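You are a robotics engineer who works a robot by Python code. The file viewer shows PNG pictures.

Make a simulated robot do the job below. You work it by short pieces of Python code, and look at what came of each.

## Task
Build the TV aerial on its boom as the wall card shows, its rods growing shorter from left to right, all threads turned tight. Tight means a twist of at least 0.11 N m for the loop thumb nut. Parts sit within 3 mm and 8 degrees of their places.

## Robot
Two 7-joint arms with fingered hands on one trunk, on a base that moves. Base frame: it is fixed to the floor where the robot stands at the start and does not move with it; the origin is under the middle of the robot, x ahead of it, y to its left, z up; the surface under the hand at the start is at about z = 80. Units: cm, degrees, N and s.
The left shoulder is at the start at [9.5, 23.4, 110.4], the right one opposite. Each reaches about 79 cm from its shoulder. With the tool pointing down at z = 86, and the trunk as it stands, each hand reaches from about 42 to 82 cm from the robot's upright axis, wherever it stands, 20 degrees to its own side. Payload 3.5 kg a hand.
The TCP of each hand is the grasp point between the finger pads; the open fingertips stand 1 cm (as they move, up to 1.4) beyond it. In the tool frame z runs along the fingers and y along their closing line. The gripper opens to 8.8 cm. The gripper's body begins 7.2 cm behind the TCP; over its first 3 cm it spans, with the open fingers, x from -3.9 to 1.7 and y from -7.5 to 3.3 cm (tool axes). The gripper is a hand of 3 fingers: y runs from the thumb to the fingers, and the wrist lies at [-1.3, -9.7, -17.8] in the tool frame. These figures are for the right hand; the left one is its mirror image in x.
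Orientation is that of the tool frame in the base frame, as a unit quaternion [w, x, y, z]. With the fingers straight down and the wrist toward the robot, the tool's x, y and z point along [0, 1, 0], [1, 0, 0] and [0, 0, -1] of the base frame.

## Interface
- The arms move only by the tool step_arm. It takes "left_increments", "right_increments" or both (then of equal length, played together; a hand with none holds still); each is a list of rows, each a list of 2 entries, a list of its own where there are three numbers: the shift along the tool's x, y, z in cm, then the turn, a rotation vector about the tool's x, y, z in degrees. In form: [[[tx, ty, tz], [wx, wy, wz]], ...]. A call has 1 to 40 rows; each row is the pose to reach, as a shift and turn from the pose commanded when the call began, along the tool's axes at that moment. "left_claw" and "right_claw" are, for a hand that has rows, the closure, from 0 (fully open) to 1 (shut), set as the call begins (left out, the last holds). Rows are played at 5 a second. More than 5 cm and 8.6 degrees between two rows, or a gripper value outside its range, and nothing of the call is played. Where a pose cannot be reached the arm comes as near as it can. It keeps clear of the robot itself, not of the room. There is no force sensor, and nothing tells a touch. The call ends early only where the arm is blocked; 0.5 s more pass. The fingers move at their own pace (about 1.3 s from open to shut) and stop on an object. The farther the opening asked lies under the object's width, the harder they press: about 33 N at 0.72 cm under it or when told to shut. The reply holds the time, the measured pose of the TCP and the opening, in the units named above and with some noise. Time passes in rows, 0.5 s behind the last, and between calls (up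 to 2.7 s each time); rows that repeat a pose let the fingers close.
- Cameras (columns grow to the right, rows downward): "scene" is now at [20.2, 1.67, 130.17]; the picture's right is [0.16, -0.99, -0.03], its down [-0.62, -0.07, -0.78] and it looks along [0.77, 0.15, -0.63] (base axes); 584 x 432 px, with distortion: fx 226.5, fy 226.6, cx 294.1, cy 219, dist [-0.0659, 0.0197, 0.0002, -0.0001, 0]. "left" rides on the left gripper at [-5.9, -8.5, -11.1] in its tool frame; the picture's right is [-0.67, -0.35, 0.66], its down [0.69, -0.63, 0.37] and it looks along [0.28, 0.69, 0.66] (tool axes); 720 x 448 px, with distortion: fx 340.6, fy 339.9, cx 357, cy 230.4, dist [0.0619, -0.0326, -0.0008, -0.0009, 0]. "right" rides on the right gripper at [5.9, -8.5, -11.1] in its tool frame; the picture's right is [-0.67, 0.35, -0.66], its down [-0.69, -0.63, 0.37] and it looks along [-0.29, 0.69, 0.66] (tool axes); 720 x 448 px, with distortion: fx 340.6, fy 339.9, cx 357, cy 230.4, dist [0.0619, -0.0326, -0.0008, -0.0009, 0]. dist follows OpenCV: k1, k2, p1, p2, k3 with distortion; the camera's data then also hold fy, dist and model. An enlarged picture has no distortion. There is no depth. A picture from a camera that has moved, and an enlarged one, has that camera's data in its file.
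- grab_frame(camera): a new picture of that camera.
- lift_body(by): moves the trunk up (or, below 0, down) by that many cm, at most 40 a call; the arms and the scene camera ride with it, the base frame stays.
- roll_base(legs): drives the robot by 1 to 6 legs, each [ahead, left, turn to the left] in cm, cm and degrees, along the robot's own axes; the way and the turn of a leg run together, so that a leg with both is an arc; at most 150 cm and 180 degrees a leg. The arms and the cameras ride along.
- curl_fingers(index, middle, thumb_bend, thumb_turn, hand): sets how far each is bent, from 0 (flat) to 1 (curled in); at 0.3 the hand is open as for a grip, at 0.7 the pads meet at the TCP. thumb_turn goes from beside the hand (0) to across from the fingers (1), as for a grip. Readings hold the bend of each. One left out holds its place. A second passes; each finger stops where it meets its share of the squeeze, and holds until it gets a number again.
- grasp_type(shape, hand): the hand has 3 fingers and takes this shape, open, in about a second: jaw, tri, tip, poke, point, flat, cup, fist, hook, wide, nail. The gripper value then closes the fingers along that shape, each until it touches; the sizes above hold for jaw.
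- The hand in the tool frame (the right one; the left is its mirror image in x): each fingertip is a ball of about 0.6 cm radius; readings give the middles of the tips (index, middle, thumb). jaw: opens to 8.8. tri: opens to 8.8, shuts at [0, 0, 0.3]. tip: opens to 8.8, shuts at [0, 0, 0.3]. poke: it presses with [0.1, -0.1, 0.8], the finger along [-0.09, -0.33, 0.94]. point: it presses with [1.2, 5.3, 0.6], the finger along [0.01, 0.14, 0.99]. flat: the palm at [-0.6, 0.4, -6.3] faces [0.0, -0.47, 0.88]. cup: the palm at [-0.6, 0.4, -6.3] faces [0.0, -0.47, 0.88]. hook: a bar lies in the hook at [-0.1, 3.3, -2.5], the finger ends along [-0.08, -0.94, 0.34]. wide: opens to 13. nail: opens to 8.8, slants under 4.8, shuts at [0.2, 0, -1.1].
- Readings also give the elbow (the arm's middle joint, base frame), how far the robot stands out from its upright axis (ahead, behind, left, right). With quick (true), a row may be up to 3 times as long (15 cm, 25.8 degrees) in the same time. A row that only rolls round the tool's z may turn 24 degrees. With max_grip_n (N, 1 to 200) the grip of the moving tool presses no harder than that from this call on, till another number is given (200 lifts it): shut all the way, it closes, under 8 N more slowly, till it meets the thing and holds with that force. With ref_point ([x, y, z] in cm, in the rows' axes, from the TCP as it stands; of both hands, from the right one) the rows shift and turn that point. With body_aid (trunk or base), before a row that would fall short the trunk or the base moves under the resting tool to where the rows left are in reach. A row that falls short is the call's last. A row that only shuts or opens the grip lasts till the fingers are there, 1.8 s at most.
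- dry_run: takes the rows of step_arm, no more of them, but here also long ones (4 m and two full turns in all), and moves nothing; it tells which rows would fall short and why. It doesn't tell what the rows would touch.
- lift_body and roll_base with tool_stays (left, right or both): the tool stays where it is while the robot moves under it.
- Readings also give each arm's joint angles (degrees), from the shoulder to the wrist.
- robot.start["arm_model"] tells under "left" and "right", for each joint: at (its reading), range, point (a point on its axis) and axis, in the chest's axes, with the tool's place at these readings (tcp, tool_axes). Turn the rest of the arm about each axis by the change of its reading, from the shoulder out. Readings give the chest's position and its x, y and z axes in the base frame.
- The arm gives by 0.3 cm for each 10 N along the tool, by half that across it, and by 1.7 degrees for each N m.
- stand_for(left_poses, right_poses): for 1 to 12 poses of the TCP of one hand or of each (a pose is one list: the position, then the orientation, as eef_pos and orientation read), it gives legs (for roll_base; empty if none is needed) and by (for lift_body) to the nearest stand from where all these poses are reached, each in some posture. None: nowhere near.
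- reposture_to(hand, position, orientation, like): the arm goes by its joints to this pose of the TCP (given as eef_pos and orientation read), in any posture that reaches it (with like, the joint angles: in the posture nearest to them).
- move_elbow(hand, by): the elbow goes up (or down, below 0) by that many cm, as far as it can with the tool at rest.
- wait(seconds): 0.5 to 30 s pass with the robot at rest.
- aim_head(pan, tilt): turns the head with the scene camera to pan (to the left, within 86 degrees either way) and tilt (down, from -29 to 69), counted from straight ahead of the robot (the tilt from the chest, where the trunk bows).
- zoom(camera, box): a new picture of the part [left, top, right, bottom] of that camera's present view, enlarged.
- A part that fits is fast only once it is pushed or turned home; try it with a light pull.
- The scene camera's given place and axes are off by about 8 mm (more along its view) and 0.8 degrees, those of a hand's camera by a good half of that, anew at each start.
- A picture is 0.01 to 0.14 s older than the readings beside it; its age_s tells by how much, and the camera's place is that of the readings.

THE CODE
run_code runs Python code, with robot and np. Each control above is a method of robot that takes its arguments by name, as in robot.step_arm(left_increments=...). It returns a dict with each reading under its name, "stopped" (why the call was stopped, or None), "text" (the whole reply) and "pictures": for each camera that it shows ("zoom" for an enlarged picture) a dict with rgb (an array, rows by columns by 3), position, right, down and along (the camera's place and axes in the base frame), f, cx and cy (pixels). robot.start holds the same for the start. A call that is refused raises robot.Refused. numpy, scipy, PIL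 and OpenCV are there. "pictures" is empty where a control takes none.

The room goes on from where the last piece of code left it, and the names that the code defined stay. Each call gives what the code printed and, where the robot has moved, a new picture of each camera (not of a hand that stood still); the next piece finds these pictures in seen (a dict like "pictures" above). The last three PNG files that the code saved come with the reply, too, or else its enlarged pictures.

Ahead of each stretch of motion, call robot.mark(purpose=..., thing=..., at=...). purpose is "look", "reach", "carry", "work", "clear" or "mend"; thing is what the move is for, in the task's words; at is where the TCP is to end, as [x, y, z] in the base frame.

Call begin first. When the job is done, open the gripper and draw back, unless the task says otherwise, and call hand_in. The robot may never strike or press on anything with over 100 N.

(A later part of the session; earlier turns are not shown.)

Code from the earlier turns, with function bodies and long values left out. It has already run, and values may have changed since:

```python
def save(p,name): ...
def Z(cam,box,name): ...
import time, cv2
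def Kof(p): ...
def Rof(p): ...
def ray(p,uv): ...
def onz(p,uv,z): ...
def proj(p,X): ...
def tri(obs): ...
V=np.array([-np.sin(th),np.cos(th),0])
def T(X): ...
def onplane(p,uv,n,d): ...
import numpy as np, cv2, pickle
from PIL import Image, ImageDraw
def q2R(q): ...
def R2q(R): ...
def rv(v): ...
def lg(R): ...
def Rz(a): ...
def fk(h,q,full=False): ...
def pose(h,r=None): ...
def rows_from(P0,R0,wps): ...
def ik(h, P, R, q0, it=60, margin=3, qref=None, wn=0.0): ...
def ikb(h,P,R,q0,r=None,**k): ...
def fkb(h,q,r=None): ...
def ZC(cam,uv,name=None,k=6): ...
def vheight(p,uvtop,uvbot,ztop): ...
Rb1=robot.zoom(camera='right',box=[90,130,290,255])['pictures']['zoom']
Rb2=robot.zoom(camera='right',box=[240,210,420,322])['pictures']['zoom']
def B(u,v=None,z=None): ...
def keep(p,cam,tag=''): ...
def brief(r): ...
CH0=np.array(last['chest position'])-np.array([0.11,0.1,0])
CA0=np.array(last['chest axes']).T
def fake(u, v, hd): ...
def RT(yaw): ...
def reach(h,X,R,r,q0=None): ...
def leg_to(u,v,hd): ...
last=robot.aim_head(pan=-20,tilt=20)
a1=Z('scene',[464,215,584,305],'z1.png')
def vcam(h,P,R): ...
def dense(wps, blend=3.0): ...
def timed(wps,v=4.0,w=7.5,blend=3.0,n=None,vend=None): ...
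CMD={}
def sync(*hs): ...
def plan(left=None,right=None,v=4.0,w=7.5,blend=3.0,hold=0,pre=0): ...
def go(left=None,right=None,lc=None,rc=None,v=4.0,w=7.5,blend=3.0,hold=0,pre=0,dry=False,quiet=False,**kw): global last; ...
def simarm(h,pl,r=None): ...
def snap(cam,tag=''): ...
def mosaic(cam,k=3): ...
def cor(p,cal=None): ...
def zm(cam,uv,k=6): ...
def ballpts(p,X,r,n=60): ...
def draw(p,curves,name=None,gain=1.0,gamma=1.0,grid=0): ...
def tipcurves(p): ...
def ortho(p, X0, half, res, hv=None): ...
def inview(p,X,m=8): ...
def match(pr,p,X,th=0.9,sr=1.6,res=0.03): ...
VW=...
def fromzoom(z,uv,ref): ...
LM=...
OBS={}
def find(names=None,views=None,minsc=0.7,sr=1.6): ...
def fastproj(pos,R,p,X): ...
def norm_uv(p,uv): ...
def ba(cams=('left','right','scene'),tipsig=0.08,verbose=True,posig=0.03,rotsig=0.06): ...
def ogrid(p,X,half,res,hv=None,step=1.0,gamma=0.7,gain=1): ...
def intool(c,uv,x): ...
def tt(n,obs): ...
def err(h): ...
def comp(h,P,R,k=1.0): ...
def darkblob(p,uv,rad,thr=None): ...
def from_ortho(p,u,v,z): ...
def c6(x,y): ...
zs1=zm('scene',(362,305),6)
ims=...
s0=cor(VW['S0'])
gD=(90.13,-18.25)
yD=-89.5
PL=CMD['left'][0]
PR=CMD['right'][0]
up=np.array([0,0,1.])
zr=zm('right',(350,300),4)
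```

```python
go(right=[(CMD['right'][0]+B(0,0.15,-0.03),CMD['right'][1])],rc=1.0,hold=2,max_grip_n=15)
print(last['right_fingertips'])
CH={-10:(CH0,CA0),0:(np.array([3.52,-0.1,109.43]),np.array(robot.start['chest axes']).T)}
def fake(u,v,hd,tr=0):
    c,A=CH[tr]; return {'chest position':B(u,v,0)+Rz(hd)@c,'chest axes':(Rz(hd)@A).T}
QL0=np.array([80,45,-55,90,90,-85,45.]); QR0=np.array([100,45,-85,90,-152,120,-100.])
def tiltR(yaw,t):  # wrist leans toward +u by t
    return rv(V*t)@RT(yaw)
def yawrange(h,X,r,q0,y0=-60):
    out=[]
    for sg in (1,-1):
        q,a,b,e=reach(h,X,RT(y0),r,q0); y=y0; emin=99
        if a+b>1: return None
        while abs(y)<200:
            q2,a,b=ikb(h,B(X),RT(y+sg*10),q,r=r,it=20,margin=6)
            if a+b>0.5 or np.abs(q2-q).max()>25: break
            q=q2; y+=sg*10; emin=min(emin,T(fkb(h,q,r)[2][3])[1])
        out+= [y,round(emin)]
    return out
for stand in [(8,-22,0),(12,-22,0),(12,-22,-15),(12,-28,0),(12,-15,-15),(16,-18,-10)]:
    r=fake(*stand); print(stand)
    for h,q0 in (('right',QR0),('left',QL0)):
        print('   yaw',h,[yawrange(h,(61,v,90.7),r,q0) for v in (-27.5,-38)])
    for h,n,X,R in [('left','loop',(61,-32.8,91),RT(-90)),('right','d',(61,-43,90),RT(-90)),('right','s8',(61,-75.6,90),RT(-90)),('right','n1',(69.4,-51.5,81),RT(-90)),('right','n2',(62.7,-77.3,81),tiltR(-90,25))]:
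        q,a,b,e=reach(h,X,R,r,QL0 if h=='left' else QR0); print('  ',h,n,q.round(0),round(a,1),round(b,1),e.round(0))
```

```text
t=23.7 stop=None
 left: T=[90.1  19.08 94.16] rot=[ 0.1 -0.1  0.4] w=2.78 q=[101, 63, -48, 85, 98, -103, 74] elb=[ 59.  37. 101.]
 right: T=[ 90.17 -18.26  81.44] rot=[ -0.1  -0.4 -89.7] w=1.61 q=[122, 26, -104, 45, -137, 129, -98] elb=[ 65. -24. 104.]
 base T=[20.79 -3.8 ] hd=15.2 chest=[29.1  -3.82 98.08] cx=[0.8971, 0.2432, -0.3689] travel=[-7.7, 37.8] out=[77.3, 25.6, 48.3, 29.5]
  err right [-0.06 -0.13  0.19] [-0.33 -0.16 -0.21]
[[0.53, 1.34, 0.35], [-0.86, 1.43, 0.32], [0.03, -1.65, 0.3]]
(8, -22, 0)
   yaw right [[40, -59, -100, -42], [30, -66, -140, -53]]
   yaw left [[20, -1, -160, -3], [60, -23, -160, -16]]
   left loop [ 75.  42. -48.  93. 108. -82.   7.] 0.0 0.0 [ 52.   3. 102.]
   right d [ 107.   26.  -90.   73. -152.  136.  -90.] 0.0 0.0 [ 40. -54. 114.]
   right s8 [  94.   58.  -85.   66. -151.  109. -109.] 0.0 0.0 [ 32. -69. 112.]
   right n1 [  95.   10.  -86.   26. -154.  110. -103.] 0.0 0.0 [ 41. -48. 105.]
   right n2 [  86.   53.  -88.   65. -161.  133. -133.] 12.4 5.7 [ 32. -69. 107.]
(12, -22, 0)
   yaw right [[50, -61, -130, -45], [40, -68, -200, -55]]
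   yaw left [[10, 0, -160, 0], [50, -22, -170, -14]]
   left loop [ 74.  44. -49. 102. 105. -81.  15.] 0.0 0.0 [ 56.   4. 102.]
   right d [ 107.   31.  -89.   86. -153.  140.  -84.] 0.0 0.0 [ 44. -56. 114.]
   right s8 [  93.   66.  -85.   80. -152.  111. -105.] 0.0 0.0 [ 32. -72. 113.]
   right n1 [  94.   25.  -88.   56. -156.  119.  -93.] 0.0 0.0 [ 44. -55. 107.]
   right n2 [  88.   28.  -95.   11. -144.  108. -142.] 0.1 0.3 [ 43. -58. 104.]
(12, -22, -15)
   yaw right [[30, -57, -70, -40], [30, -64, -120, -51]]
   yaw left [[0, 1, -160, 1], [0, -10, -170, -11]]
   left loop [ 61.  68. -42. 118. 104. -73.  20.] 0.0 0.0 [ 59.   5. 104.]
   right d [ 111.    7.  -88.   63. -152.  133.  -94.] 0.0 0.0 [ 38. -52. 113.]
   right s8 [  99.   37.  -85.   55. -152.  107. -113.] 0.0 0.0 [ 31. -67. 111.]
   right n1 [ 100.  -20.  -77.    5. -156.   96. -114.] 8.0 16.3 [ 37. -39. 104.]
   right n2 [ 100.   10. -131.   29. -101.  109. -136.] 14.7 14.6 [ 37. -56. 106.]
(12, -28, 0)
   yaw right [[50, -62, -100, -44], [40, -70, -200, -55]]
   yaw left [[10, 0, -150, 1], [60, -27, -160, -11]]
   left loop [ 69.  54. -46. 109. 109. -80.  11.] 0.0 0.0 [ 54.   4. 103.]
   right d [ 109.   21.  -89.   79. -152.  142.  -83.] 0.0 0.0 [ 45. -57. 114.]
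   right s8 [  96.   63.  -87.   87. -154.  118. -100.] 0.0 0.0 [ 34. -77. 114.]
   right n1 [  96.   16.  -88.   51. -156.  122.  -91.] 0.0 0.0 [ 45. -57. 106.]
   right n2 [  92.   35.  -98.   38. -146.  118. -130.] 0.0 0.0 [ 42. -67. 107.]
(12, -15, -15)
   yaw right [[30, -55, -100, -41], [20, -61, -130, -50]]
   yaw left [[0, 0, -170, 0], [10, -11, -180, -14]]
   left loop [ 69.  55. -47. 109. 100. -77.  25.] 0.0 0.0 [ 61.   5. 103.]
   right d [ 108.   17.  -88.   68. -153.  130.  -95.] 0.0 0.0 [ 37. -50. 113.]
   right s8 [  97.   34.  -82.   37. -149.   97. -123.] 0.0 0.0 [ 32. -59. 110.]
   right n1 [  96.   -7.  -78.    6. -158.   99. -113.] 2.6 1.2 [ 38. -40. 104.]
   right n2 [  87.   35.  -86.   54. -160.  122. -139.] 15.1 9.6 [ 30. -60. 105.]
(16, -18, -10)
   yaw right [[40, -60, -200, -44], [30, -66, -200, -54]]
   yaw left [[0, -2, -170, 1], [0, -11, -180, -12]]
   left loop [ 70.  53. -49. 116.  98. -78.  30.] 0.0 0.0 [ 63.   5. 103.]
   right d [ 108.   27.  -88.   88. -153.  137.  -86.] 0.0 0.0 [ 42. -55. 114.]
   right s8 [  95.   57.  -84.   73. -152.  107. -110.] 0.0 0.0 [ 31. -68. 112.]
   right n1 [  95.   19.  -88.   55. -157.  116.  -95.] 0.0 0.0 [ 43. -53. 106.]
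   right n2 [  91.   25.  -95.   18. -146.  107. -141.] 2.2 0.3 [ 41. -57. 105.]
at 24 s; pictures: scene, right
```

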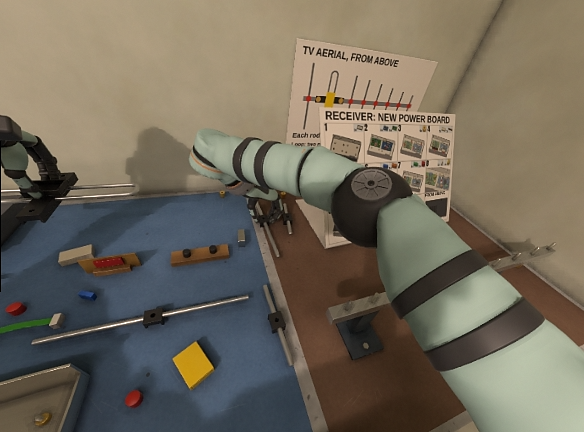

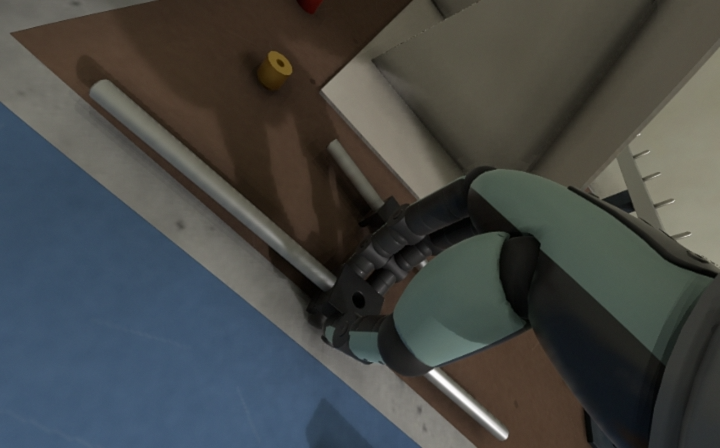

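```python
robot.mark(purpose='carry',thing='loop and second longest rod',at=[float(x) for x in B(61,-32.8,95)])
PR=CMD['right'][0]
Rw=[(PR+4*up,CMD['right'][1]),(B(85,-15,91),RT(-85)),(B(73,-16,94),RT(-70))]
Lw=[(B(68,16,94),RT(-45))]
pl=go(left=Lw,right=Rw,dry=True); print(simarm('right',pl)[-1].round(0),simarm('left',pl)[-1].round(0))
go(left=Lw,right=Rw,blend=2)
```

```text
rows 9 every row is in reach
left fingertips at the last pose, as now bent (base frame): [[62.9, 31.6, 93.9], [63.7, 32.8, 93.9], [59.6, 34.2, 94.0]]
right fingertips at the last pose, as now bent (base frame): [[75.7, 2.6, 93.9], [74.7, 1.7, 93.9], [73.7, 4.7, 94.0]]
[  59.  -34.  116.  142.   51.  -97.  104. -134.  141.  -90.    0.    0.] [ 48.  47. 102.  79.  90. -26. 128. 126. -86.  44.   0.   0.]
t=26.5 stop=None
 left: T=[68.08 15.99 94.27] rot=[  0.    0.  -45.1] w=2.78 q=[81, 90, -27, 128, 127, -86, 43] elb=[ 47.  47. 102.]
 right: T=[ 72.95 -15.87  94.25] rot=[ -0.2  -0.3 -70.3] w=1.61 q=[143, 51, -98, 104, -133, 141, -90] elb=[ 59. -34. 116.]
 base T=[20.79 -3.8 ] hd=15.2 chest=[29.06 -3.97 98.06] cx=[0.8973, 0.2432, -0.3684] travel=[-7.7, 37.8] out=[56.4, 25.6, 57.2, 36.4]
  err left [ 0.08 -0.01  0.27] [ 0.   0.  -0.1]
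  err right [-0.05  0.13  0.25] [-0.33 -0.1  -0.34]
at 27 s; pictures: scene, right, left
```

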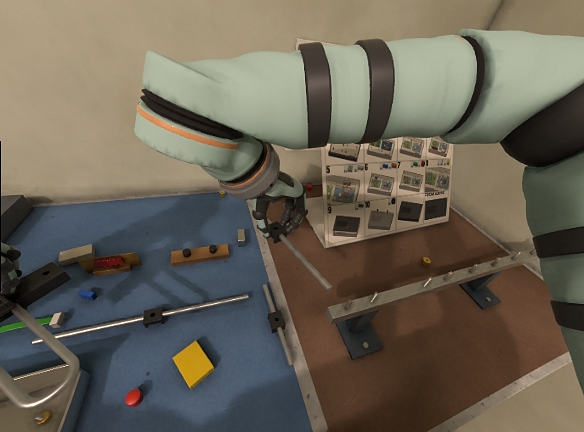

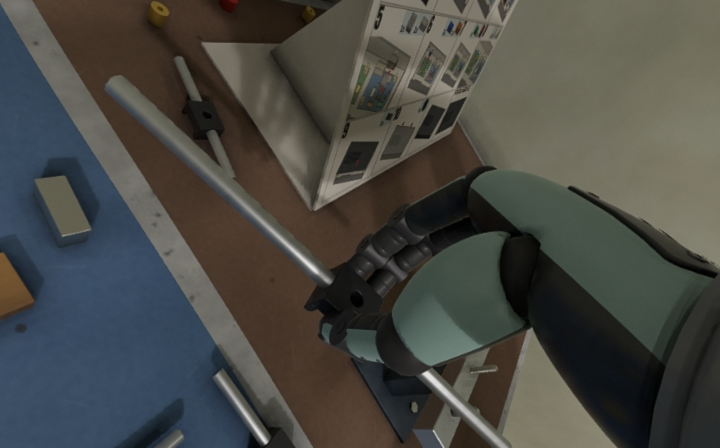

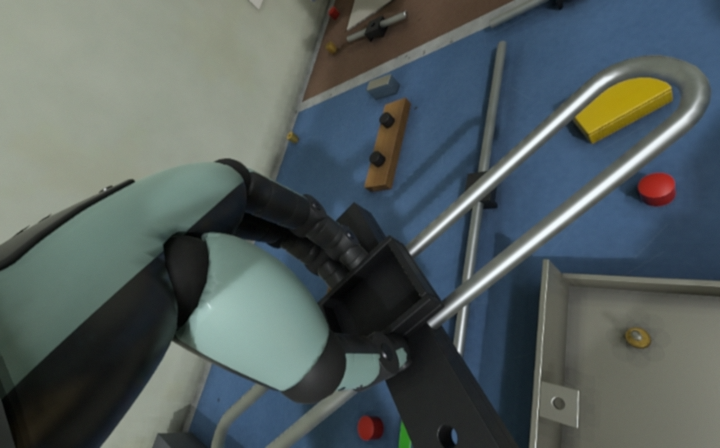

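```python
VW['RD']=mosaic('right'); VW['LD']=mosaic('left')
last=robot.lift_body(by=10); brief(last)
last=robot.roll_base(legs=[leg_to(16,-20,-5)]); brief(last); sync()
Image.fromarray(VW['LD']['rgb']).resize((1080,672),Image.LANCZOS).save('z1.png')
```

```text
t=28.3 stop=None
 left: T=[ 68.15  16.1  104.01] rot=[ -0.4   0.1 -45.2] w=2.78 q=[78, 83, -40, 120, 121, -82, 37] elb=[ 45.  45. 114.]
 right: T=[ 72.97 -16.   104.04] rot=[ -0.3  -0.  -70.1] w=1.61 q=[141, 42, -114, 94, -112, 116, -83] elb=[ 53. -30. 131.]
 base T=[20.79 -3.8 ] hd=15.2 chest=[ 24.09  -3.89 109.51] cx=[0.9438, 0.256, -0.209] travel=[-17.7, 27.8] out=[56.6, 25.6, 56.2, 33.0]
t=30.2 stop=None
 left: T=[ 67.04 -17.78 104.36] rot=[ -0.1   0.1 -64.9] w=2.78 q=[78, 83, -40, 120, 121, -82, 37] elb=[ 55.  18. 114.]
 right: T=[ 61.02 -49.56 104.22] rot=[ -0.1  -0.1 -89.6] w=1.59 q=[141, 42, -114, 94, -112, 116, -83] elb=[ 37. -56. 131.]
 base T=[ 15.58 -20.9 ] hd=-4.5 chest=[ 18.94 -21.8  109.46] cx=[0.9752, -0.076, -0.2077] travel=[-17.5, 27.9] out=[56.3, 26.3, 56.0, 33.3]
at 30 s; pictures: scene, right, left, z1.png
```

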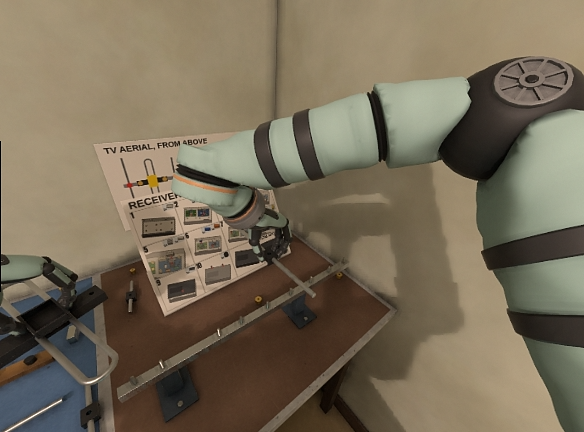

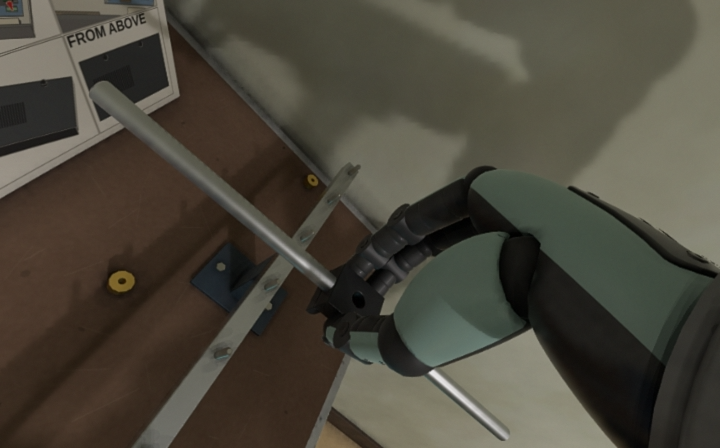

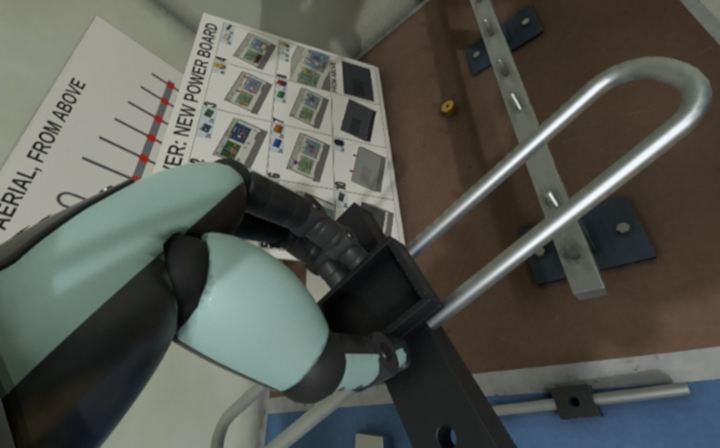

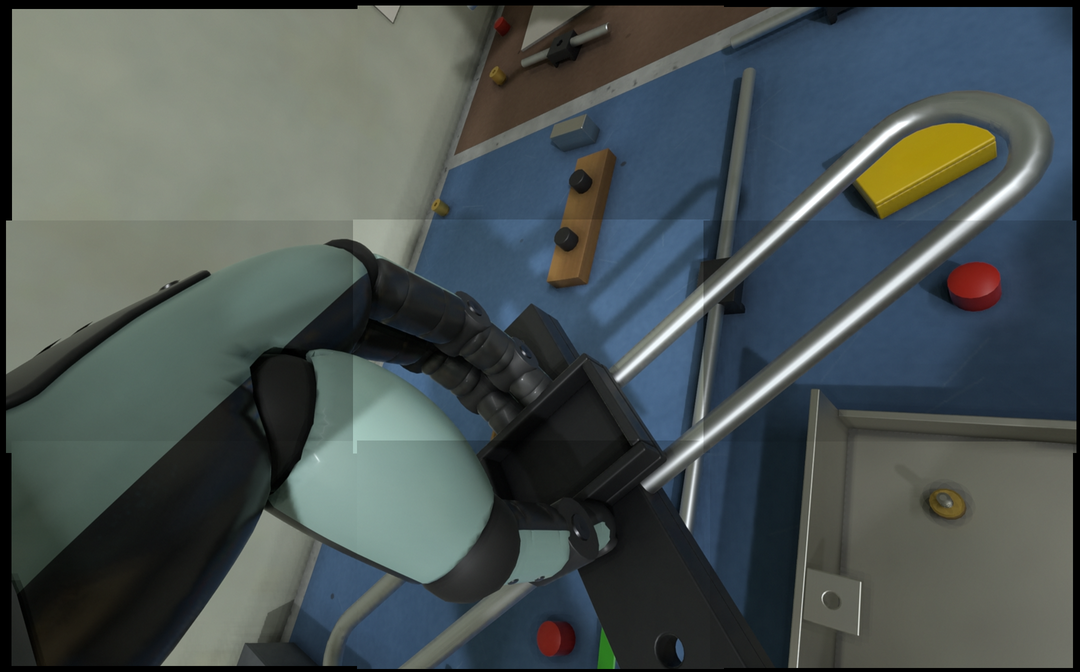

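```python
VW['RE']=mosaic('right'); VW['LE']=mosaic('left'); VW['SE']=mosaic('scene')
print(T(VW['RE']['position']),T(vcam('right',*pose('right'))['position']))
SV=[-23.2,-27.55,-38.0,-42.9,-49.5,-56.1,-62.7,-69.2,-75.7]
def crops(p,Xs,half=60,scale=2,marks=True,gamma=0.7):
    c=cor(p); out=[]; info=[]
    for X in Xs:
        if not inview(c,X,2): out.append(np.zeros((2*half*scale,2*half*scale,3),np.uint8)); info.append(None); continue
        u,v=proj(c,X); M=np.array([[scale,0,half*scale-u*scale],[0,scale,half*scale-v*scale]],float)
        im=cv2.warpAffine(np.asarray(p['rgb']),M,(2*half*scale,2*half*scale),flags=cv2.INTER_CUBIC); im=np.clip(255*(im/255.)**gamma,0,255).astype(np.uint8).copy()
        if marks: cv2.drawMarker(im,(half*scale,half*scale),(255,0,0),cv2.MARKER_CROSS,7,1)
        out.append(im); info.append((u,v))
    return out,info
Xs=[B(60.9,v,90.4) for v in SV]
rows=[]; INFO={}
for vn in ['RE','LE','SE','RD']:
    o,INFO[vn]=crops(VW[vn],Xs,half=28,scale=3); rows.append(np.hstack(o))
Image.fromarray(np.vstack(rows)).save('z1.png')
Image.fromarray(draw(VW['RE'],[],gamma=.75)[380:1344,300:1250]).save('z2.png')
```

```text
[ 66.94 -41.1  115.17] [ 66.9  -41.09 115.28]
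at 30 s; pictures: z1.png, z2.png
```

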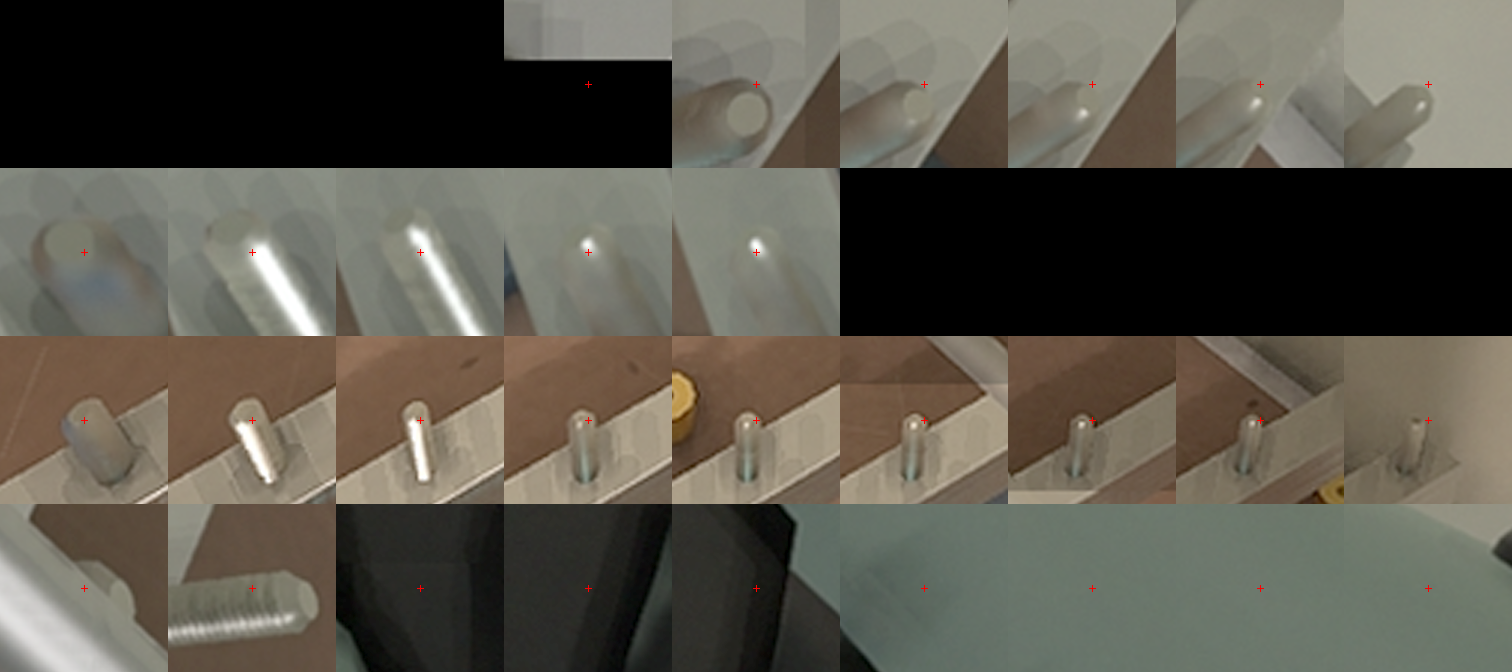

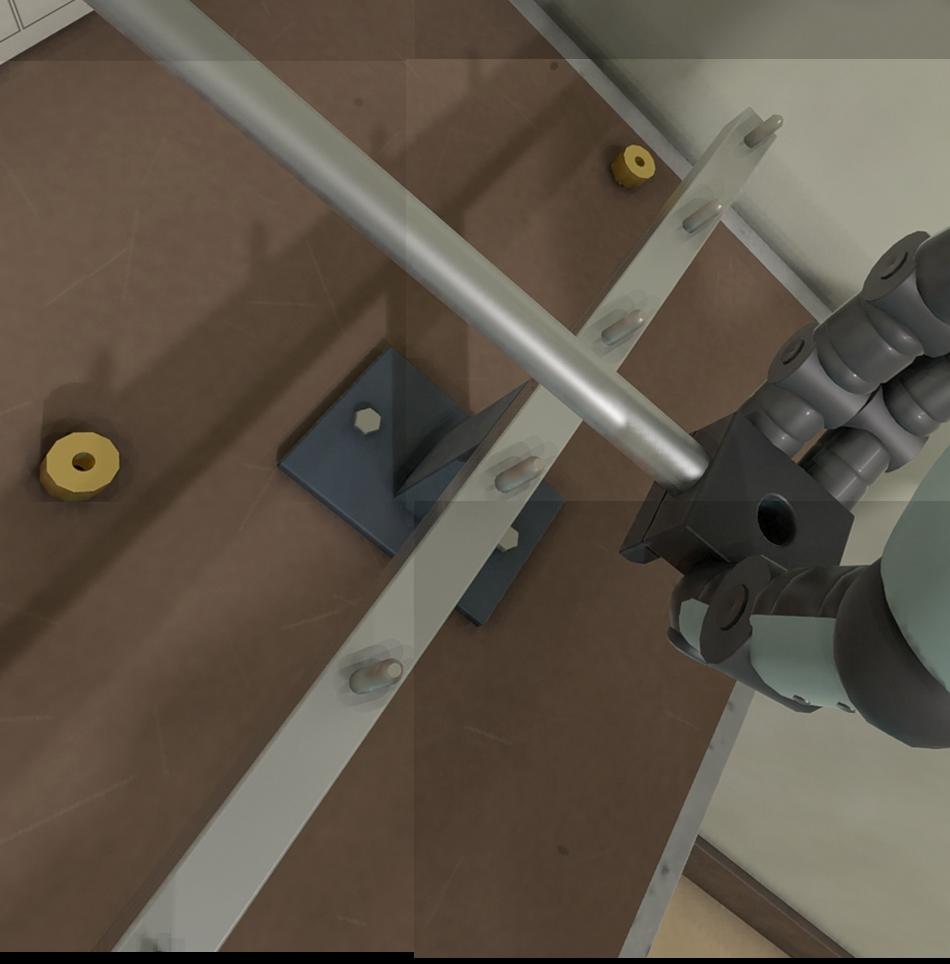

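```python
def addobs(n,vn,i,xy,half=28,scale=3):
    u,v=INFO[vn][i]; OBS.setdefault(n,{})[vn]=np.array([u+(xy[0]-half*scale)/scale,v+(xy[1]-half*scale)/scale])
for vn,d in dict(RE={4:(75,114),5:(77,104),6:(79,99),7:(84,98),8:(81,97)},LE={0:(69,73),1:(62,61),2:(68,53)},SE={0:(81,70),1:(78,68),2:(80,69),3:(79,78),4:(75,80),5:(73,82),6:(73,82),7:(75,83),8:(72,85)},RD={1:(139,97)}).items():
    for i,xy in d.items(): addobs(f's{i}',vn,i,xy)
VW['Rb1']=Rb1;VW['Rb2']=Rb2;VW['zs1']=zs1;VW['a1']=a1
OBS['s0']['Rb1']=np.array((192,123.));OBS['s1']['Rb1']=np.array((347,207.));OBS['s2']['Rb1']=np.array((652,382.))
OBS['s3']['Rb2']=np.array((262,185.));OBS['s4']['Rb2']=np.array((420,274.));OBS['s5']['Rb2']=np.array((558,354.))
OBS['s0']['zs1']=np.array((217.5,187.5));OBS['s1']['zs1']=np.array((374,144.))
LM['nutA']=('RE',(383.5,841.5),81.3,1.1); LM['nutB']=('RE',(939.5,541.5),81.3,1.0); LM['boltRB']=('RE',(667,800),80.5,1.2); LM['footRB']=('RE',(691,727),80.25,0.9);LM['footRB2']=('RE',(579,845),80.25,0.9)
LM['spot']=('RE',(854,446),79.85,0.7)
LM['boltLF']=('LE',proj(cor(VW['LE']),onz(cor(dict(seen['left'],cam='left')),(622,228),80.5)),80.5,1.2)
LM['holeC']=('LE',proj(cor(VW['LE']),onz(cor(dict(seen['left'],cam='left')),(574,400.5),81.45)),81.45,1.1)
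LM['capA']=('LD',(975*2,281*2),81.05,1.1); LM['scr']=('LD',(831*2,600*2),83.5,0.9); LM['knob1']=('LD',(581*2,177*2),81.8,0.8);LM['knob2']=('LD',(567*2,235*2),81.8,0.8)
for n in ['nutS2','boltL','lidc','holeC','holeD','holeE','loopN','loopF']:
    pass
OBS.pop('holeC'); OBS.pop('lidc'); LM.pop('lidc'); OBS.pop('nutS2'); LM.pop('nutS2')
find(names=['nutA','nutB','boltRB','footRB','footRB2','spot','boltLF','holeC','capA','knob1','knob2'],views=['RE','LE','SE','RD','LD','RB','RA','LA','LL','RL','R0','SA','LB'],sr=0.6,minsc=0.8)
find(names=['blueBR','brownBL','plate','nutS','capF'],views=['RD','LD','SE','LE'],sr=0.6,minsc=0.8)
t0=time.time(); ba(); print(time.time()-t0)
```

```text
holeC  R0:0.86[-0.1, -0.2] RL:0.86[-0.3, -0.1] LL:0.46[-0.3, 0.2] SA:0.78[-0.2, 0.1] SE:0.47[-0.1, -0.2]
nutA  R0:0.93[-0.1, 0.1] RL:0.78[-0.1, 0.2] RB:0.93[-0.0, 0.1] SA:0.92[-0.2, 0.1] RD:0.30[-0.6, 0.4] LE:0.96[0.0, 0.0] SE:0.93[-0.1, -0.1]
nutB  R0:0.27[-0.4, 0.5] RL:0.18[-0.6, -0.2] RB:0.34[0.6, -0.4] SA:0.44[0.1, -0.2] RD:0.13[-0.1, -0.4] SE:0.75[-0.2, -0.1]
boltRB  R0:0.24[-0.2, -0.6] RL:0.77[-0.0, 0.1] RB:0.83[-0.2, -0.2] SA:0.41[-0.6, 0.6] RD:-0.01[0.6, 0.2] LE:0.95[-0.0, -0.1] SE:0.16[-0.1, 0.0]
footRB  R0:0.58[-0.6, 0.5] RL:-0.03[0.4, 0.6] RB:-0.02[-0.6, 0.6] SA:-0.22[0.6, -0.6] RD:0.34[0.6, -0.6] LE:0.91[-0.1, 0.1] SE:0.66[-0.6, -0.5]
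footRB2  R0:0.29[-0.6, -0.2] RL:0.66[-0.6, 0.3] RB:0.68[0.1, 0.6] SA:-0.08[-0.6, -0.6] RD:0.13[-0.1, 0.5] LE:0.88[-0.1, 0.2] SE:0.39[-0.6, -0.1]
spot  R0:0.38[-0.4, 0.5] RL:-0.23[-0.6, -0.6] RB:-0.36[0.3, -0.5] SA:0.77[-0.5, 0.3] RD:-0.05[0.2, 0.4] LE:0.15[-0.3, 0.6] SE:0.28[-0.6, 0.2]
boltLF  R0:0.87[-0.1, -0.0] RL:0.72[-0.2, 0.1] SA:0.96[-0.1, 0.1] RD:0.94[-0.1, -0.0] SE:0.85[-0.1, -0.0]
capA  LL:0.76[-0.1, 0.1] SA:0.65[0.0, -0.0]
knob1  R0:0.69[-0.4, -0.5] RA:0.71[-0.2, -0.3] LL:0.79[-0.5, 0.4] SA:0.78[-0.4, -0.0] SE:0.61[-0.5, -0.5]
knob2  RA:0.68[-0.1, -0.4] LL:0.74[-0.5, 0.3] LA:0.96[-0.2, 0.4] SA:0.72[-0.5, -0.1]
blueBR  LD:0.98[0.1, -0.3] LE:0.99[0.4, -0.1] SE:0.96[-0.1, -0.3]
brownBL  LD:0.99[0.1, -0.3] LE:0.98[0.4, -0.0] SE:0.98[-0.0, -0.2]
nutS  RD:0.97[-0.2, 0.0] LD:0.91[-0.0, -0.3] LE:0.11[-0.6, -0.5] SE:0.93[-0.1, -0.2]
plate  RD:0.98[-0.1, 0.0] LD:0.97[0.0, -0.3] LE:-0.69[0.6, 0.6] SE:0.60[-0.1, -0.2]
capF  RD:0.50[-0.6, -0.1] LD:0.58[0.3, -0.6] LE:-0.24[0.2, 0.6] SE:-0.09[-0.3, -0.6]
left [-0.09 -0.16  0.72 -0.48  0.38 -0.65] sd [0.05 0.05 0.07 0.07 0.09 0.07]
right [-0.34 -0.08 -0.14  0.22 -0.23  0.17] sd [0.05 0.05 0.07 0.09 0.09 0.07]
scene [ 0.59 -0.38  0.    0.18 -0.44 -0.03] sd [0.13 0.15 0.12 0.15 0.11 0.11]
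blueBR [105.28 -15.6   79.93] [0.1  0.06 0.12] {'RB': 0.2, 'RA': 0.5, 'L0': 0.0, 'LL': 0.6, 'S0': 0.2, 'S1': 0.3, 'SA': 0.3, 'SC': 0.1, 'LD': 0.5, 'LE': 0.3, 'SE': 0.3}
brownBL [105.26 -17.63  79.92] [0.09 0.06 0.11] {'RB': 0.2, 'R0': 0.3, 'RA': 0.3, 'L0': 0.2, 'LL': 0.3, 'S0': 0.3, 'S1': 0.2, 'SA': 0.1, 'SC': 0.2, 'LD': 0.4, 'LE': 0.4, 'SE': 0.1}
nut2 [102.85  -9.35  81.36] [0.1  0.05 0.14] {'RB': 0.1, 'RA': 0.4, 'LB': 0.2}
nutS [ 99.99 -25.92  81.43] [0.06 0.06 0.1 ] {'RB': 0.6, 'R0': 0.1, 'RL': 0.8, 'RA': 0.3, 'L0': 0.1, 'RC': 0.1, 'RD': 0.5, 'LD': 0.4, 'SE': 0.1}
holeD [ 90.12 -18.24  81.47] [0.05 0.06 0.1 ] {'RB': 0.1, 'R0': 0.4, 'RA': 0.2, 'L0': 0.1, 'LL': 0.2, 'S0': 0.4, 'S1': 0.2, 'SA': 0.2, 'SC': 0.2}
holeE [ 89.79 -24.31  81.51] [0.06 0.06 0.1 ] {'RB': 0.1, 'R0': 0.4, 'RL': 0.2, 'RA': 0.1, 'L0': 0.2, 'S0': 0.4}
plate [ 98.01 -29.    80.23] [0.06 0.06 0.1 ] {'RB': 0.3, 'R0': 0.4, 'RL': 0.1, 'RA': 0.1, 'L0': 0.1, 'S0': 0.3, 'SA': 0.1, 'SC': 0.2, 'RC': 0.3, 'RD': 0.1, 'LD': 0.1}
loopN [92.1   8.23 81.45] [0.08 0.05 0.14] {'LB': 0.0, 'L0': 0.5, 'LL': 0.6, 'LA': 0.6, 'S0': 0.6, 'S1': 0.3, 'SL': 0.2, 'SA': 0.3}
loopF [102.53   8.21  81.38] [0.16 0.07 0.2 ] {'LB': 0.1, 'L0': 0.1, 'LL': 0.6, 'LA': 0.2, 'SL': 0.5, 'SA': 0.0}
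hole1 [70.29  4.23 81.33] [0.14 0.07 0.22] {'LL': 0.6, 'L0': 0.6, 'S1': 0.4, 'SL': 0.3, 'SA': 0.1, 'S0': 0.1, 'SC': 0.1}
boltL [ 57.47 -27.7   80.54] [0.12 0.06 0.25] {'RL': 0.6, 'R0': 0.3, 'S0': 0.3, 'SA': 0.6}
capF [102.84 -34.78  81.29] [0.35 0.5  0.44] {'RB': 0.4, 'RC': 0.2}
s4 [ 60.89 -49.14  90.82] [0.05 0.06 0.12] {'RE': 0.0, 'SE': 0.1, 'Rb2': 0.1}
s5 [ 60.91 -55.66  90.79] [0.06 0.08 0.13] {'RE': 0.3, 'SE': 0.4, 'Rb2': 0.4}
s6 [ 60.94 -62.13  90.85] [0.07 0.14 0.17] {'RE': 0.0, 'SE': 0.0}
s7 [ 60.89 -68.54  90.86] [0.08 0.18 0.17] {'RE': 0.1, 'SE': 0.1}
s8 [ 60.93 -74.85  90.86] [0.09 0.21 0.18] {'RE': 0.0, 'SE': 0.1}
s0 [ 60.86 -23.19  90.77] [0.05 0.05 0.11] {'LE': 0.3, 'SE': 0.3, 'Rb1': 0.5, 'zs1': 0.4}
s1 [ 60.86 -27.49  90.96] [0.04 0.05 0.08] {'LE': 0.9, 'SE': 0.2, 'RD': 1.2, 'Rb1': 0.6, 'zs1': 0.6}
s2 [ 60.85 -37.88  91.03] [0.06 0.07 0.11] {'LE': 0.2, 'SE': 0.4, 'Rb1': 0.2}
s3 [ 60.94 -42.75  90.66] [0.45 0.14 0.61] {'SE': 0.3, 'Rb2': 0.2}
holeC [ 65.09 -14.81  81.25] [0.07 0.06 0.17] {'LE': 0.3, 'R0': 1.1, 'RL': 0.2}
nutA [ 69.4  -51.73  81.32] [0.05 0.06 0.11] {'RE': 0.2, 'R0': 0.6, 'RB': 0.1, 'SA': 0.3, 'LE': 0.0, 'SE': 0.3}
boltRB [ 64.2  -58.59  80.71] [0.06 0.09 0.13] {'RE': 0.5, 'RB': 0.3, 'LE': 0.2}
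footRB [ 65.29 -61.71  80.16] [0.08 0.15 0.2 ] {'RE': 0.2, 'LE': 0.2}
footRB2 [ 65.31 -55.72  80.02] [0.07 0.11 0.17] {'RE': 0.1, 'LE': 0.1}
boltLF [ 57.6  -27.63  80.55] [0.04 0.05 0.1 ] {'LE': 0.2, 'R0': 0.6, 'SA': 0.4, 'RD': 1.1, 'SE': 1.0}
knob2 [81.63 -0.8  82.25] [0.3  0.15 0.3 ] {'LD': 0.5, 'LA': 0.5}
tips [[-0.14, 0.01], [-0.03, -0.04], [0.05, 0.03], [0.05, -0.05], [0.03, -0.07], [-0.15, 0.02]]
pose err {}
0.9505913257598877
at 30 s; pictures: none, as the robot has not moved
```

```python
def toolview(p):
    c=dict(cor(p)); P,R=c['tcp']
    c['position']=R.T@(c['position']-P)
    for k in ('right','down','along'): c[k]=R.T@c[k]
    return c
def tortho(p,ctr,half,res,hy=None,step=0.5,gamma=0.5):
    # view on the plane z_tool=ctr[2]; up = +y tool, right = -x tool  (as seen from above)
    c=toolview(p); hy=hy or half; nx=int(round(half/res)); ny=int(round(hy/res))
    gy,gx=np.meshgrid(-np.arange(-ny,ny+1)*res,-np.arange(-nx,nx+1)*res,indexing='ij')
    X=np.stack([ctr[0]+gx,ctr[1]+gy,np.full_like(gx,ctr[2])],-1); q=(X-c['position'])@Rof(c)
    im=cv2.remap(np.asarray(p['rgb']),(q[...,0]/q[...,2]*c['f']+c['cx']).astype(np.float32),(q[...,1]/q[...,2]*c['f']+c['cy']).astype(np.float32),cv2.INTER_CUBIC)
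    im=np.clip(255*(im/255.)**gamma,0,255).astype(np.uint8).copy()
    for y in np.arange(np.ceil((ctr[1]-hy)/step)*step,ctr[1]+hy,step):
        j=int(round(ny-(y-ctr[1])/res)); cv2.putText(im,f'{y:g}',(2,j+4),0,0.4,(255,255,0))
        for x in np.arange(np.ceil((ctr[0]-half)/step)*step,ctr[0]+half,step):
            cv2.circle(im,(int(round(nx-(x-ctr[0])/res)),j),1,(0,255,255),-1)
    for x in np.arange(np.ceil((ctr[0]-half)/step)*step,ctr[0]+half,step): cv2.putText(im,f'{x:g}',(int(round(nx-(x-ctr[0])/res))-10,12),0,0.4,(255,255,0))
    return im
a=tortho(VW['RD'],(0,0,0.42),13.5,0.02,2,step=1,gamma=.7); b=tortho(VW['RE'],(0,0,0.42),13.5,0.02,2,step=1,gamma=.7)
c=tortho(VW['LE'],(0,0,1.5),13.5,0.02,3,step=1,gamma=.7)
Image.fromarray(np.vstack([a,b,c])).save('z1.png')
zr=zm('right',(355,300),5)
Image.fromarray(np.hstack([tortho(zr,(0,0,-0.04),2,0.008,2),tortho(VW['LE'],(0,0,-0.05),3,0.008,2)])).save('z2.png')
Image.fromarray(tortho(VW['LE'],(0,0,1.15),3,0.016,7)).save('z3.png')
```

```text
at 30 s; pictures: z1.png, z2.png, z3.png
```

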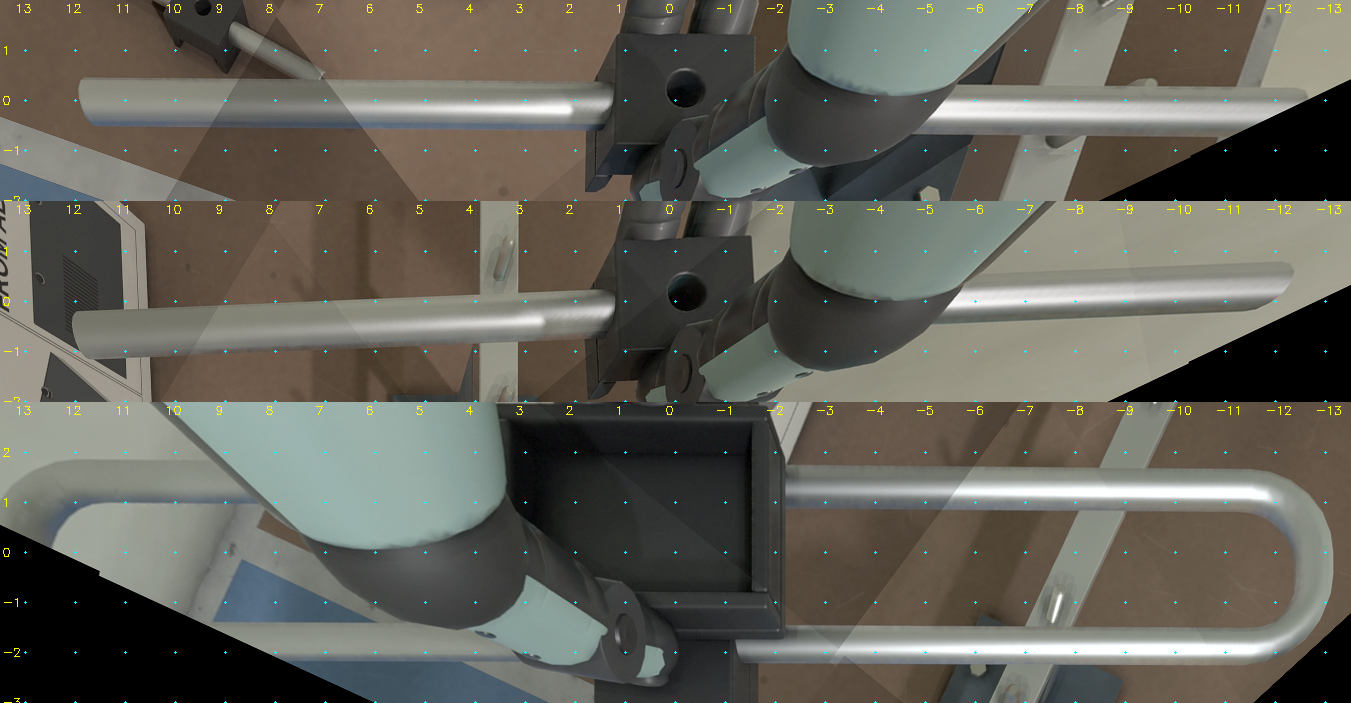

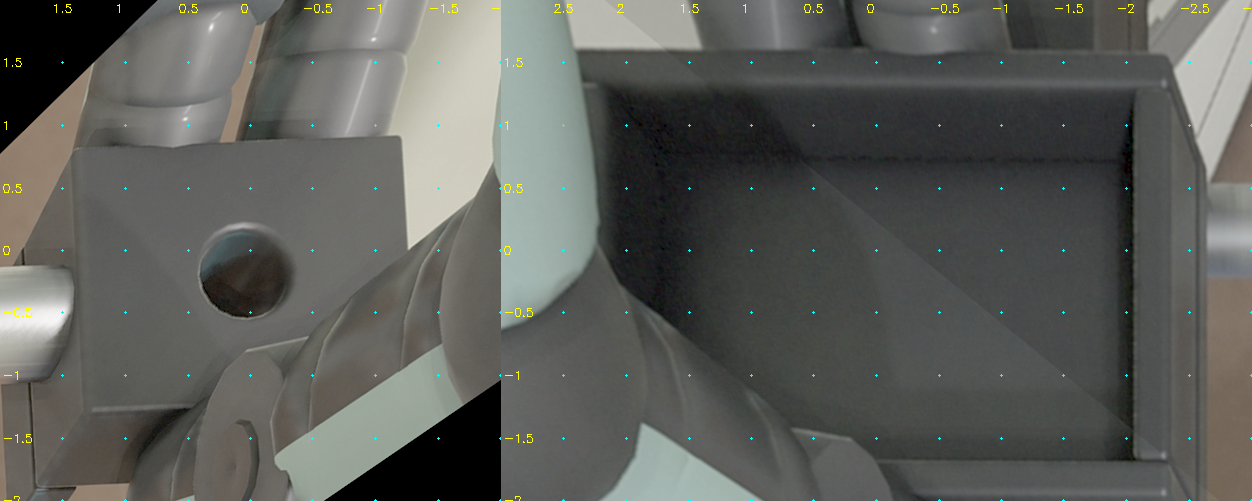

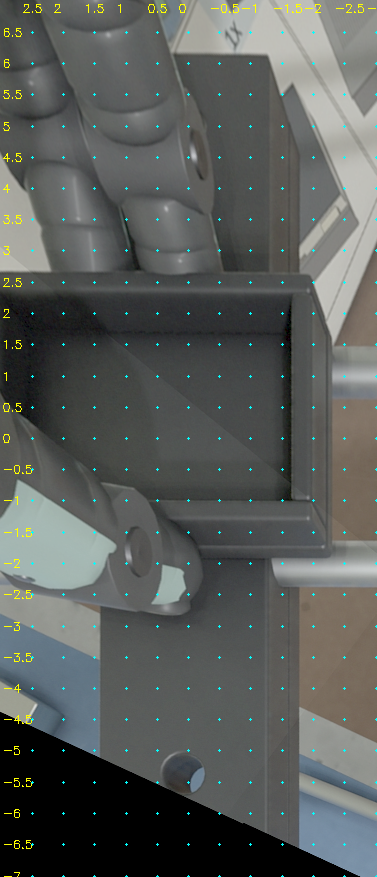

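```python
tt('boom far-left',[(zs1,(88,223)),(Rb1,(103,89))]); tt('boom near-left',[(zs1,(120,291)),(Rb1,(68,130))])
robot.mark(purpose='carry',thing='loop',at=[float(x) for x in B(60.81,-32.87,91.1)])
sync()
Lw=[(B(61,-31.5,98),RT(-88)),(B(60.81,-32.87,94.2),RT(-90))]
pl=go(left=Lw,dry=True); print(simarm('left',pl)[-1].round(0))
go(left=Lw,hold=2,v=3)
VW['LF']=mosaic('left'); zs=zm('scene',proj(cor(VW['SE']),B(61,-32.7,91))/3,4)
draw(zs,[],'z1.png',gamma=.7)
Image.fromarray(draw(VW['LF'],[],gamma=.6)[500:1344,800:1700]).save('z2.png')
```

```text
boom far-left [ 61.64 -20.79  88.69] [0.04, 0.04]
boom near-left [ 59.93 -20.81  88.71] [0.04, 0.04]
rows 8 every row is in reach
left fingertips at the last pose, as now bent (base frame): [[67.3, -17.9, 93.7], [68.7, -17.6, 93.7], [66.7, -13.7, 93.8]]
[ 61.   5. 105.  77.  52. -51. 114. 105. -79.  27.   0.   0.]
t=32.5 stop=None
 left: T=[ 60.83 -32.88  94.05] rot=[ -0.2  -0.2 -89.7] w=2.78 q=[78, 52, -51, 115, 104, -79, 29] elb=[ 62.   5. 106.]
 right: T=[ 61.04 -49.5  104.06] rot=[ -0.2  -0.2 -89.6] w=1.59 q=[141, 42, -114, 94, -112, 116, -83] elb=[ 37. -56. 131.]
 base T=[ 15.59 -20.87] hd=-4.4 chest=[ 19.24 -21.62 109.47] cx=[0.9751, -0.0758, -0.2083] travel=[-17.5, 27.9] out=[56.3, 26.3, 46.1, 33.1]
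  err left [ 0.02 -0.01 -0.15] [-0.23 -0.03  0.29]
at 32 s; pictures: scene, left, z1.png, z2.png
```

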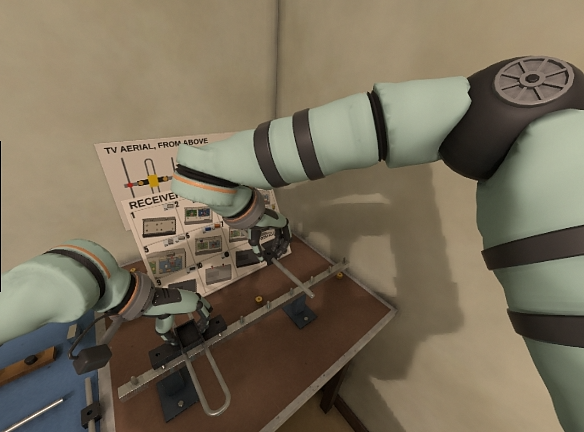

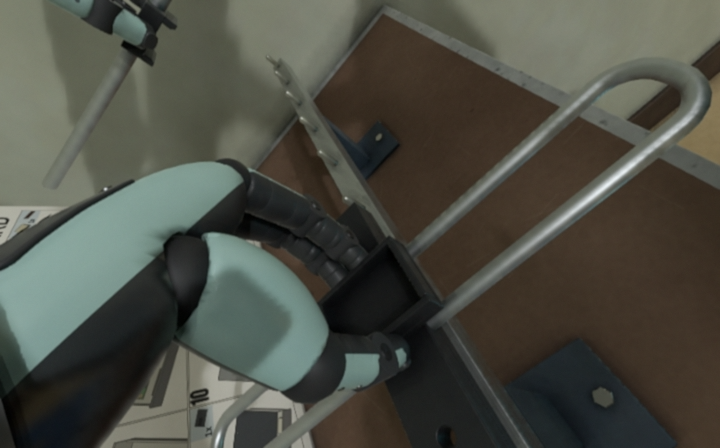

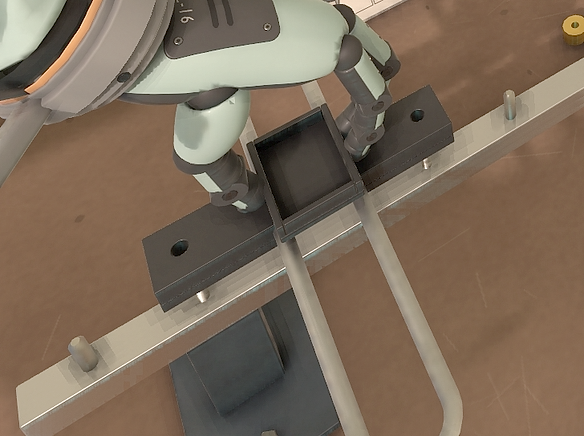

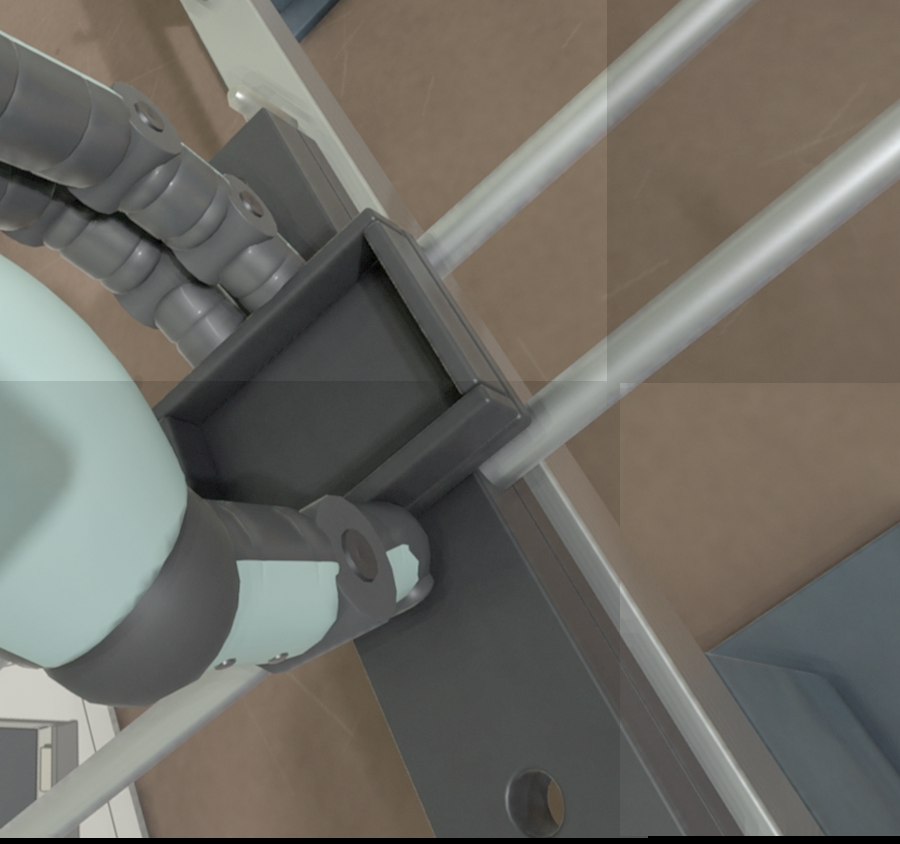

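```python
c=cor(zs); zp=T(pose('left')[0])[2]-1.15
print('holes',T(onz(c,(179.5,247),zp)),T(onz(c,(417.5,116),zp)))
print('s0',T(onz(c,(77,341),90.8)),'s3',T(onz(c,(510,93.5),90.8)))
cl=cor(VW['LF'])
print('near hole L',T(onz(cl,(800+536,500+802),zp)),tri([(c,(179.5,247)),(cl,(800+536,500+802))])[1],T(tri([(c,(179.5,247)),(cl,(800+536,500+802))])[0]))
print('s3 L',T(onz(cl,(800+236,500+94),90.8)))
a=ogrid(cl,B(60.9,-34,88.7),3,0.015,9.5,step=1,gamma=.6); b=ogrid(cl,B(60.9,-34,zp),3,0.015,9.5,step=1,gamma=.5)
Image.fromarray(np.vstack([a,b])).save('z1.png')
```

```text
holes [ 60.83 -27.51  92.9 ] [ 60.8  -37.92  92.9 ]
s0 [ 60.72 -23.31  90.8 ] s3 [ 60.67 -42.76  90.8 ]
near hole L [ 61.03 -27.58  92.9 ] [0.09, 0.09] [ 61.01 -27.55  92.78]
s3 L [ 60.96 -42.91  90.8 ]
at 32 s; pictures: z1.png
```

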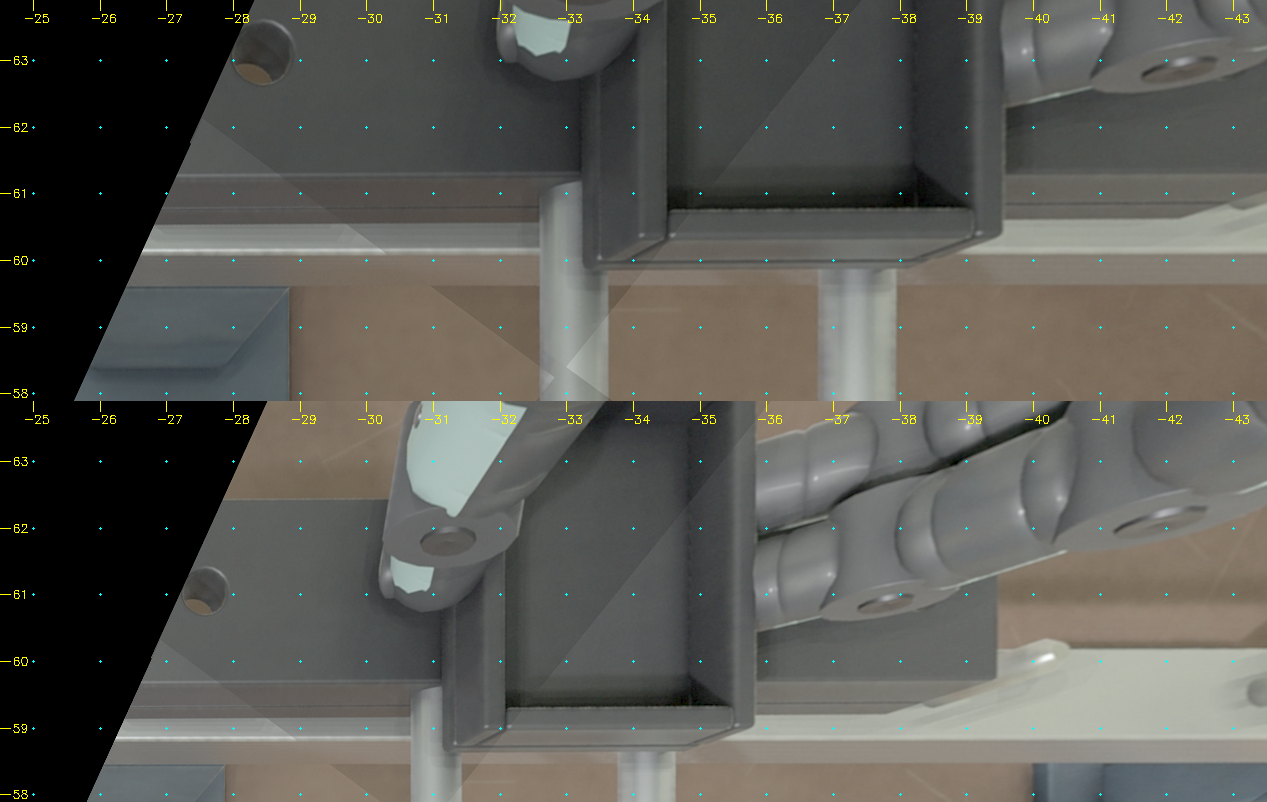

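```python
def rel(h,du=0,dv=0,dz=0,dyaw=0,base=None):
    P,R=base or CMD[h]; return (P+B(du,dv,dz),Rz(dyaw)@R)
go(left=[rel('left',-0.09,-0.07,-0.6,-0.15),rel('left',-0.09,-0.07,-1.6,-0.15)],v=0.6,blend=0.2)
zs=zm('scene',proj(cor(VW['SE']),B(61,-32.7,91))/3,4); draw(zs,[],'z1.png',gamma=.7); print(last['left_fingertips'])
```

```text
t=33.8 stop=None
 left: T=[ 60.76 -32.93  93.04] rot=[  0.4   0.8 -89.9] w=2.82 q=[77, 51, -52, 114, 103, -79, 28] elb=[ 61.   5. 105.]
 right: T=[ 60.97 -49.45 104.11] rot=[ -0.2  -0.  -89.6] w=1.59 q=[141, 42, -114, 94, -112, 116, -83] elb=[ 38. -56. 131.]
 base T=[ 15.59 -20.87] hd=-4.4 chest=[ 18.87 -21.59 109.48] cx=[0.9755, -0.0757, -0.2068] travel=[-17.5, 27.9] out=[56.3, 26.3, 45.8, 33.1]
  err left [0.04 0.01 0.44] [0.78 0.22 0.21]
[[-0.5, 2.0, 0.38], [0.93, 2.05, 0.28], [0.05, -2.29, 0.16]]
at 34 s; pictures: scene, left, z1.png
```

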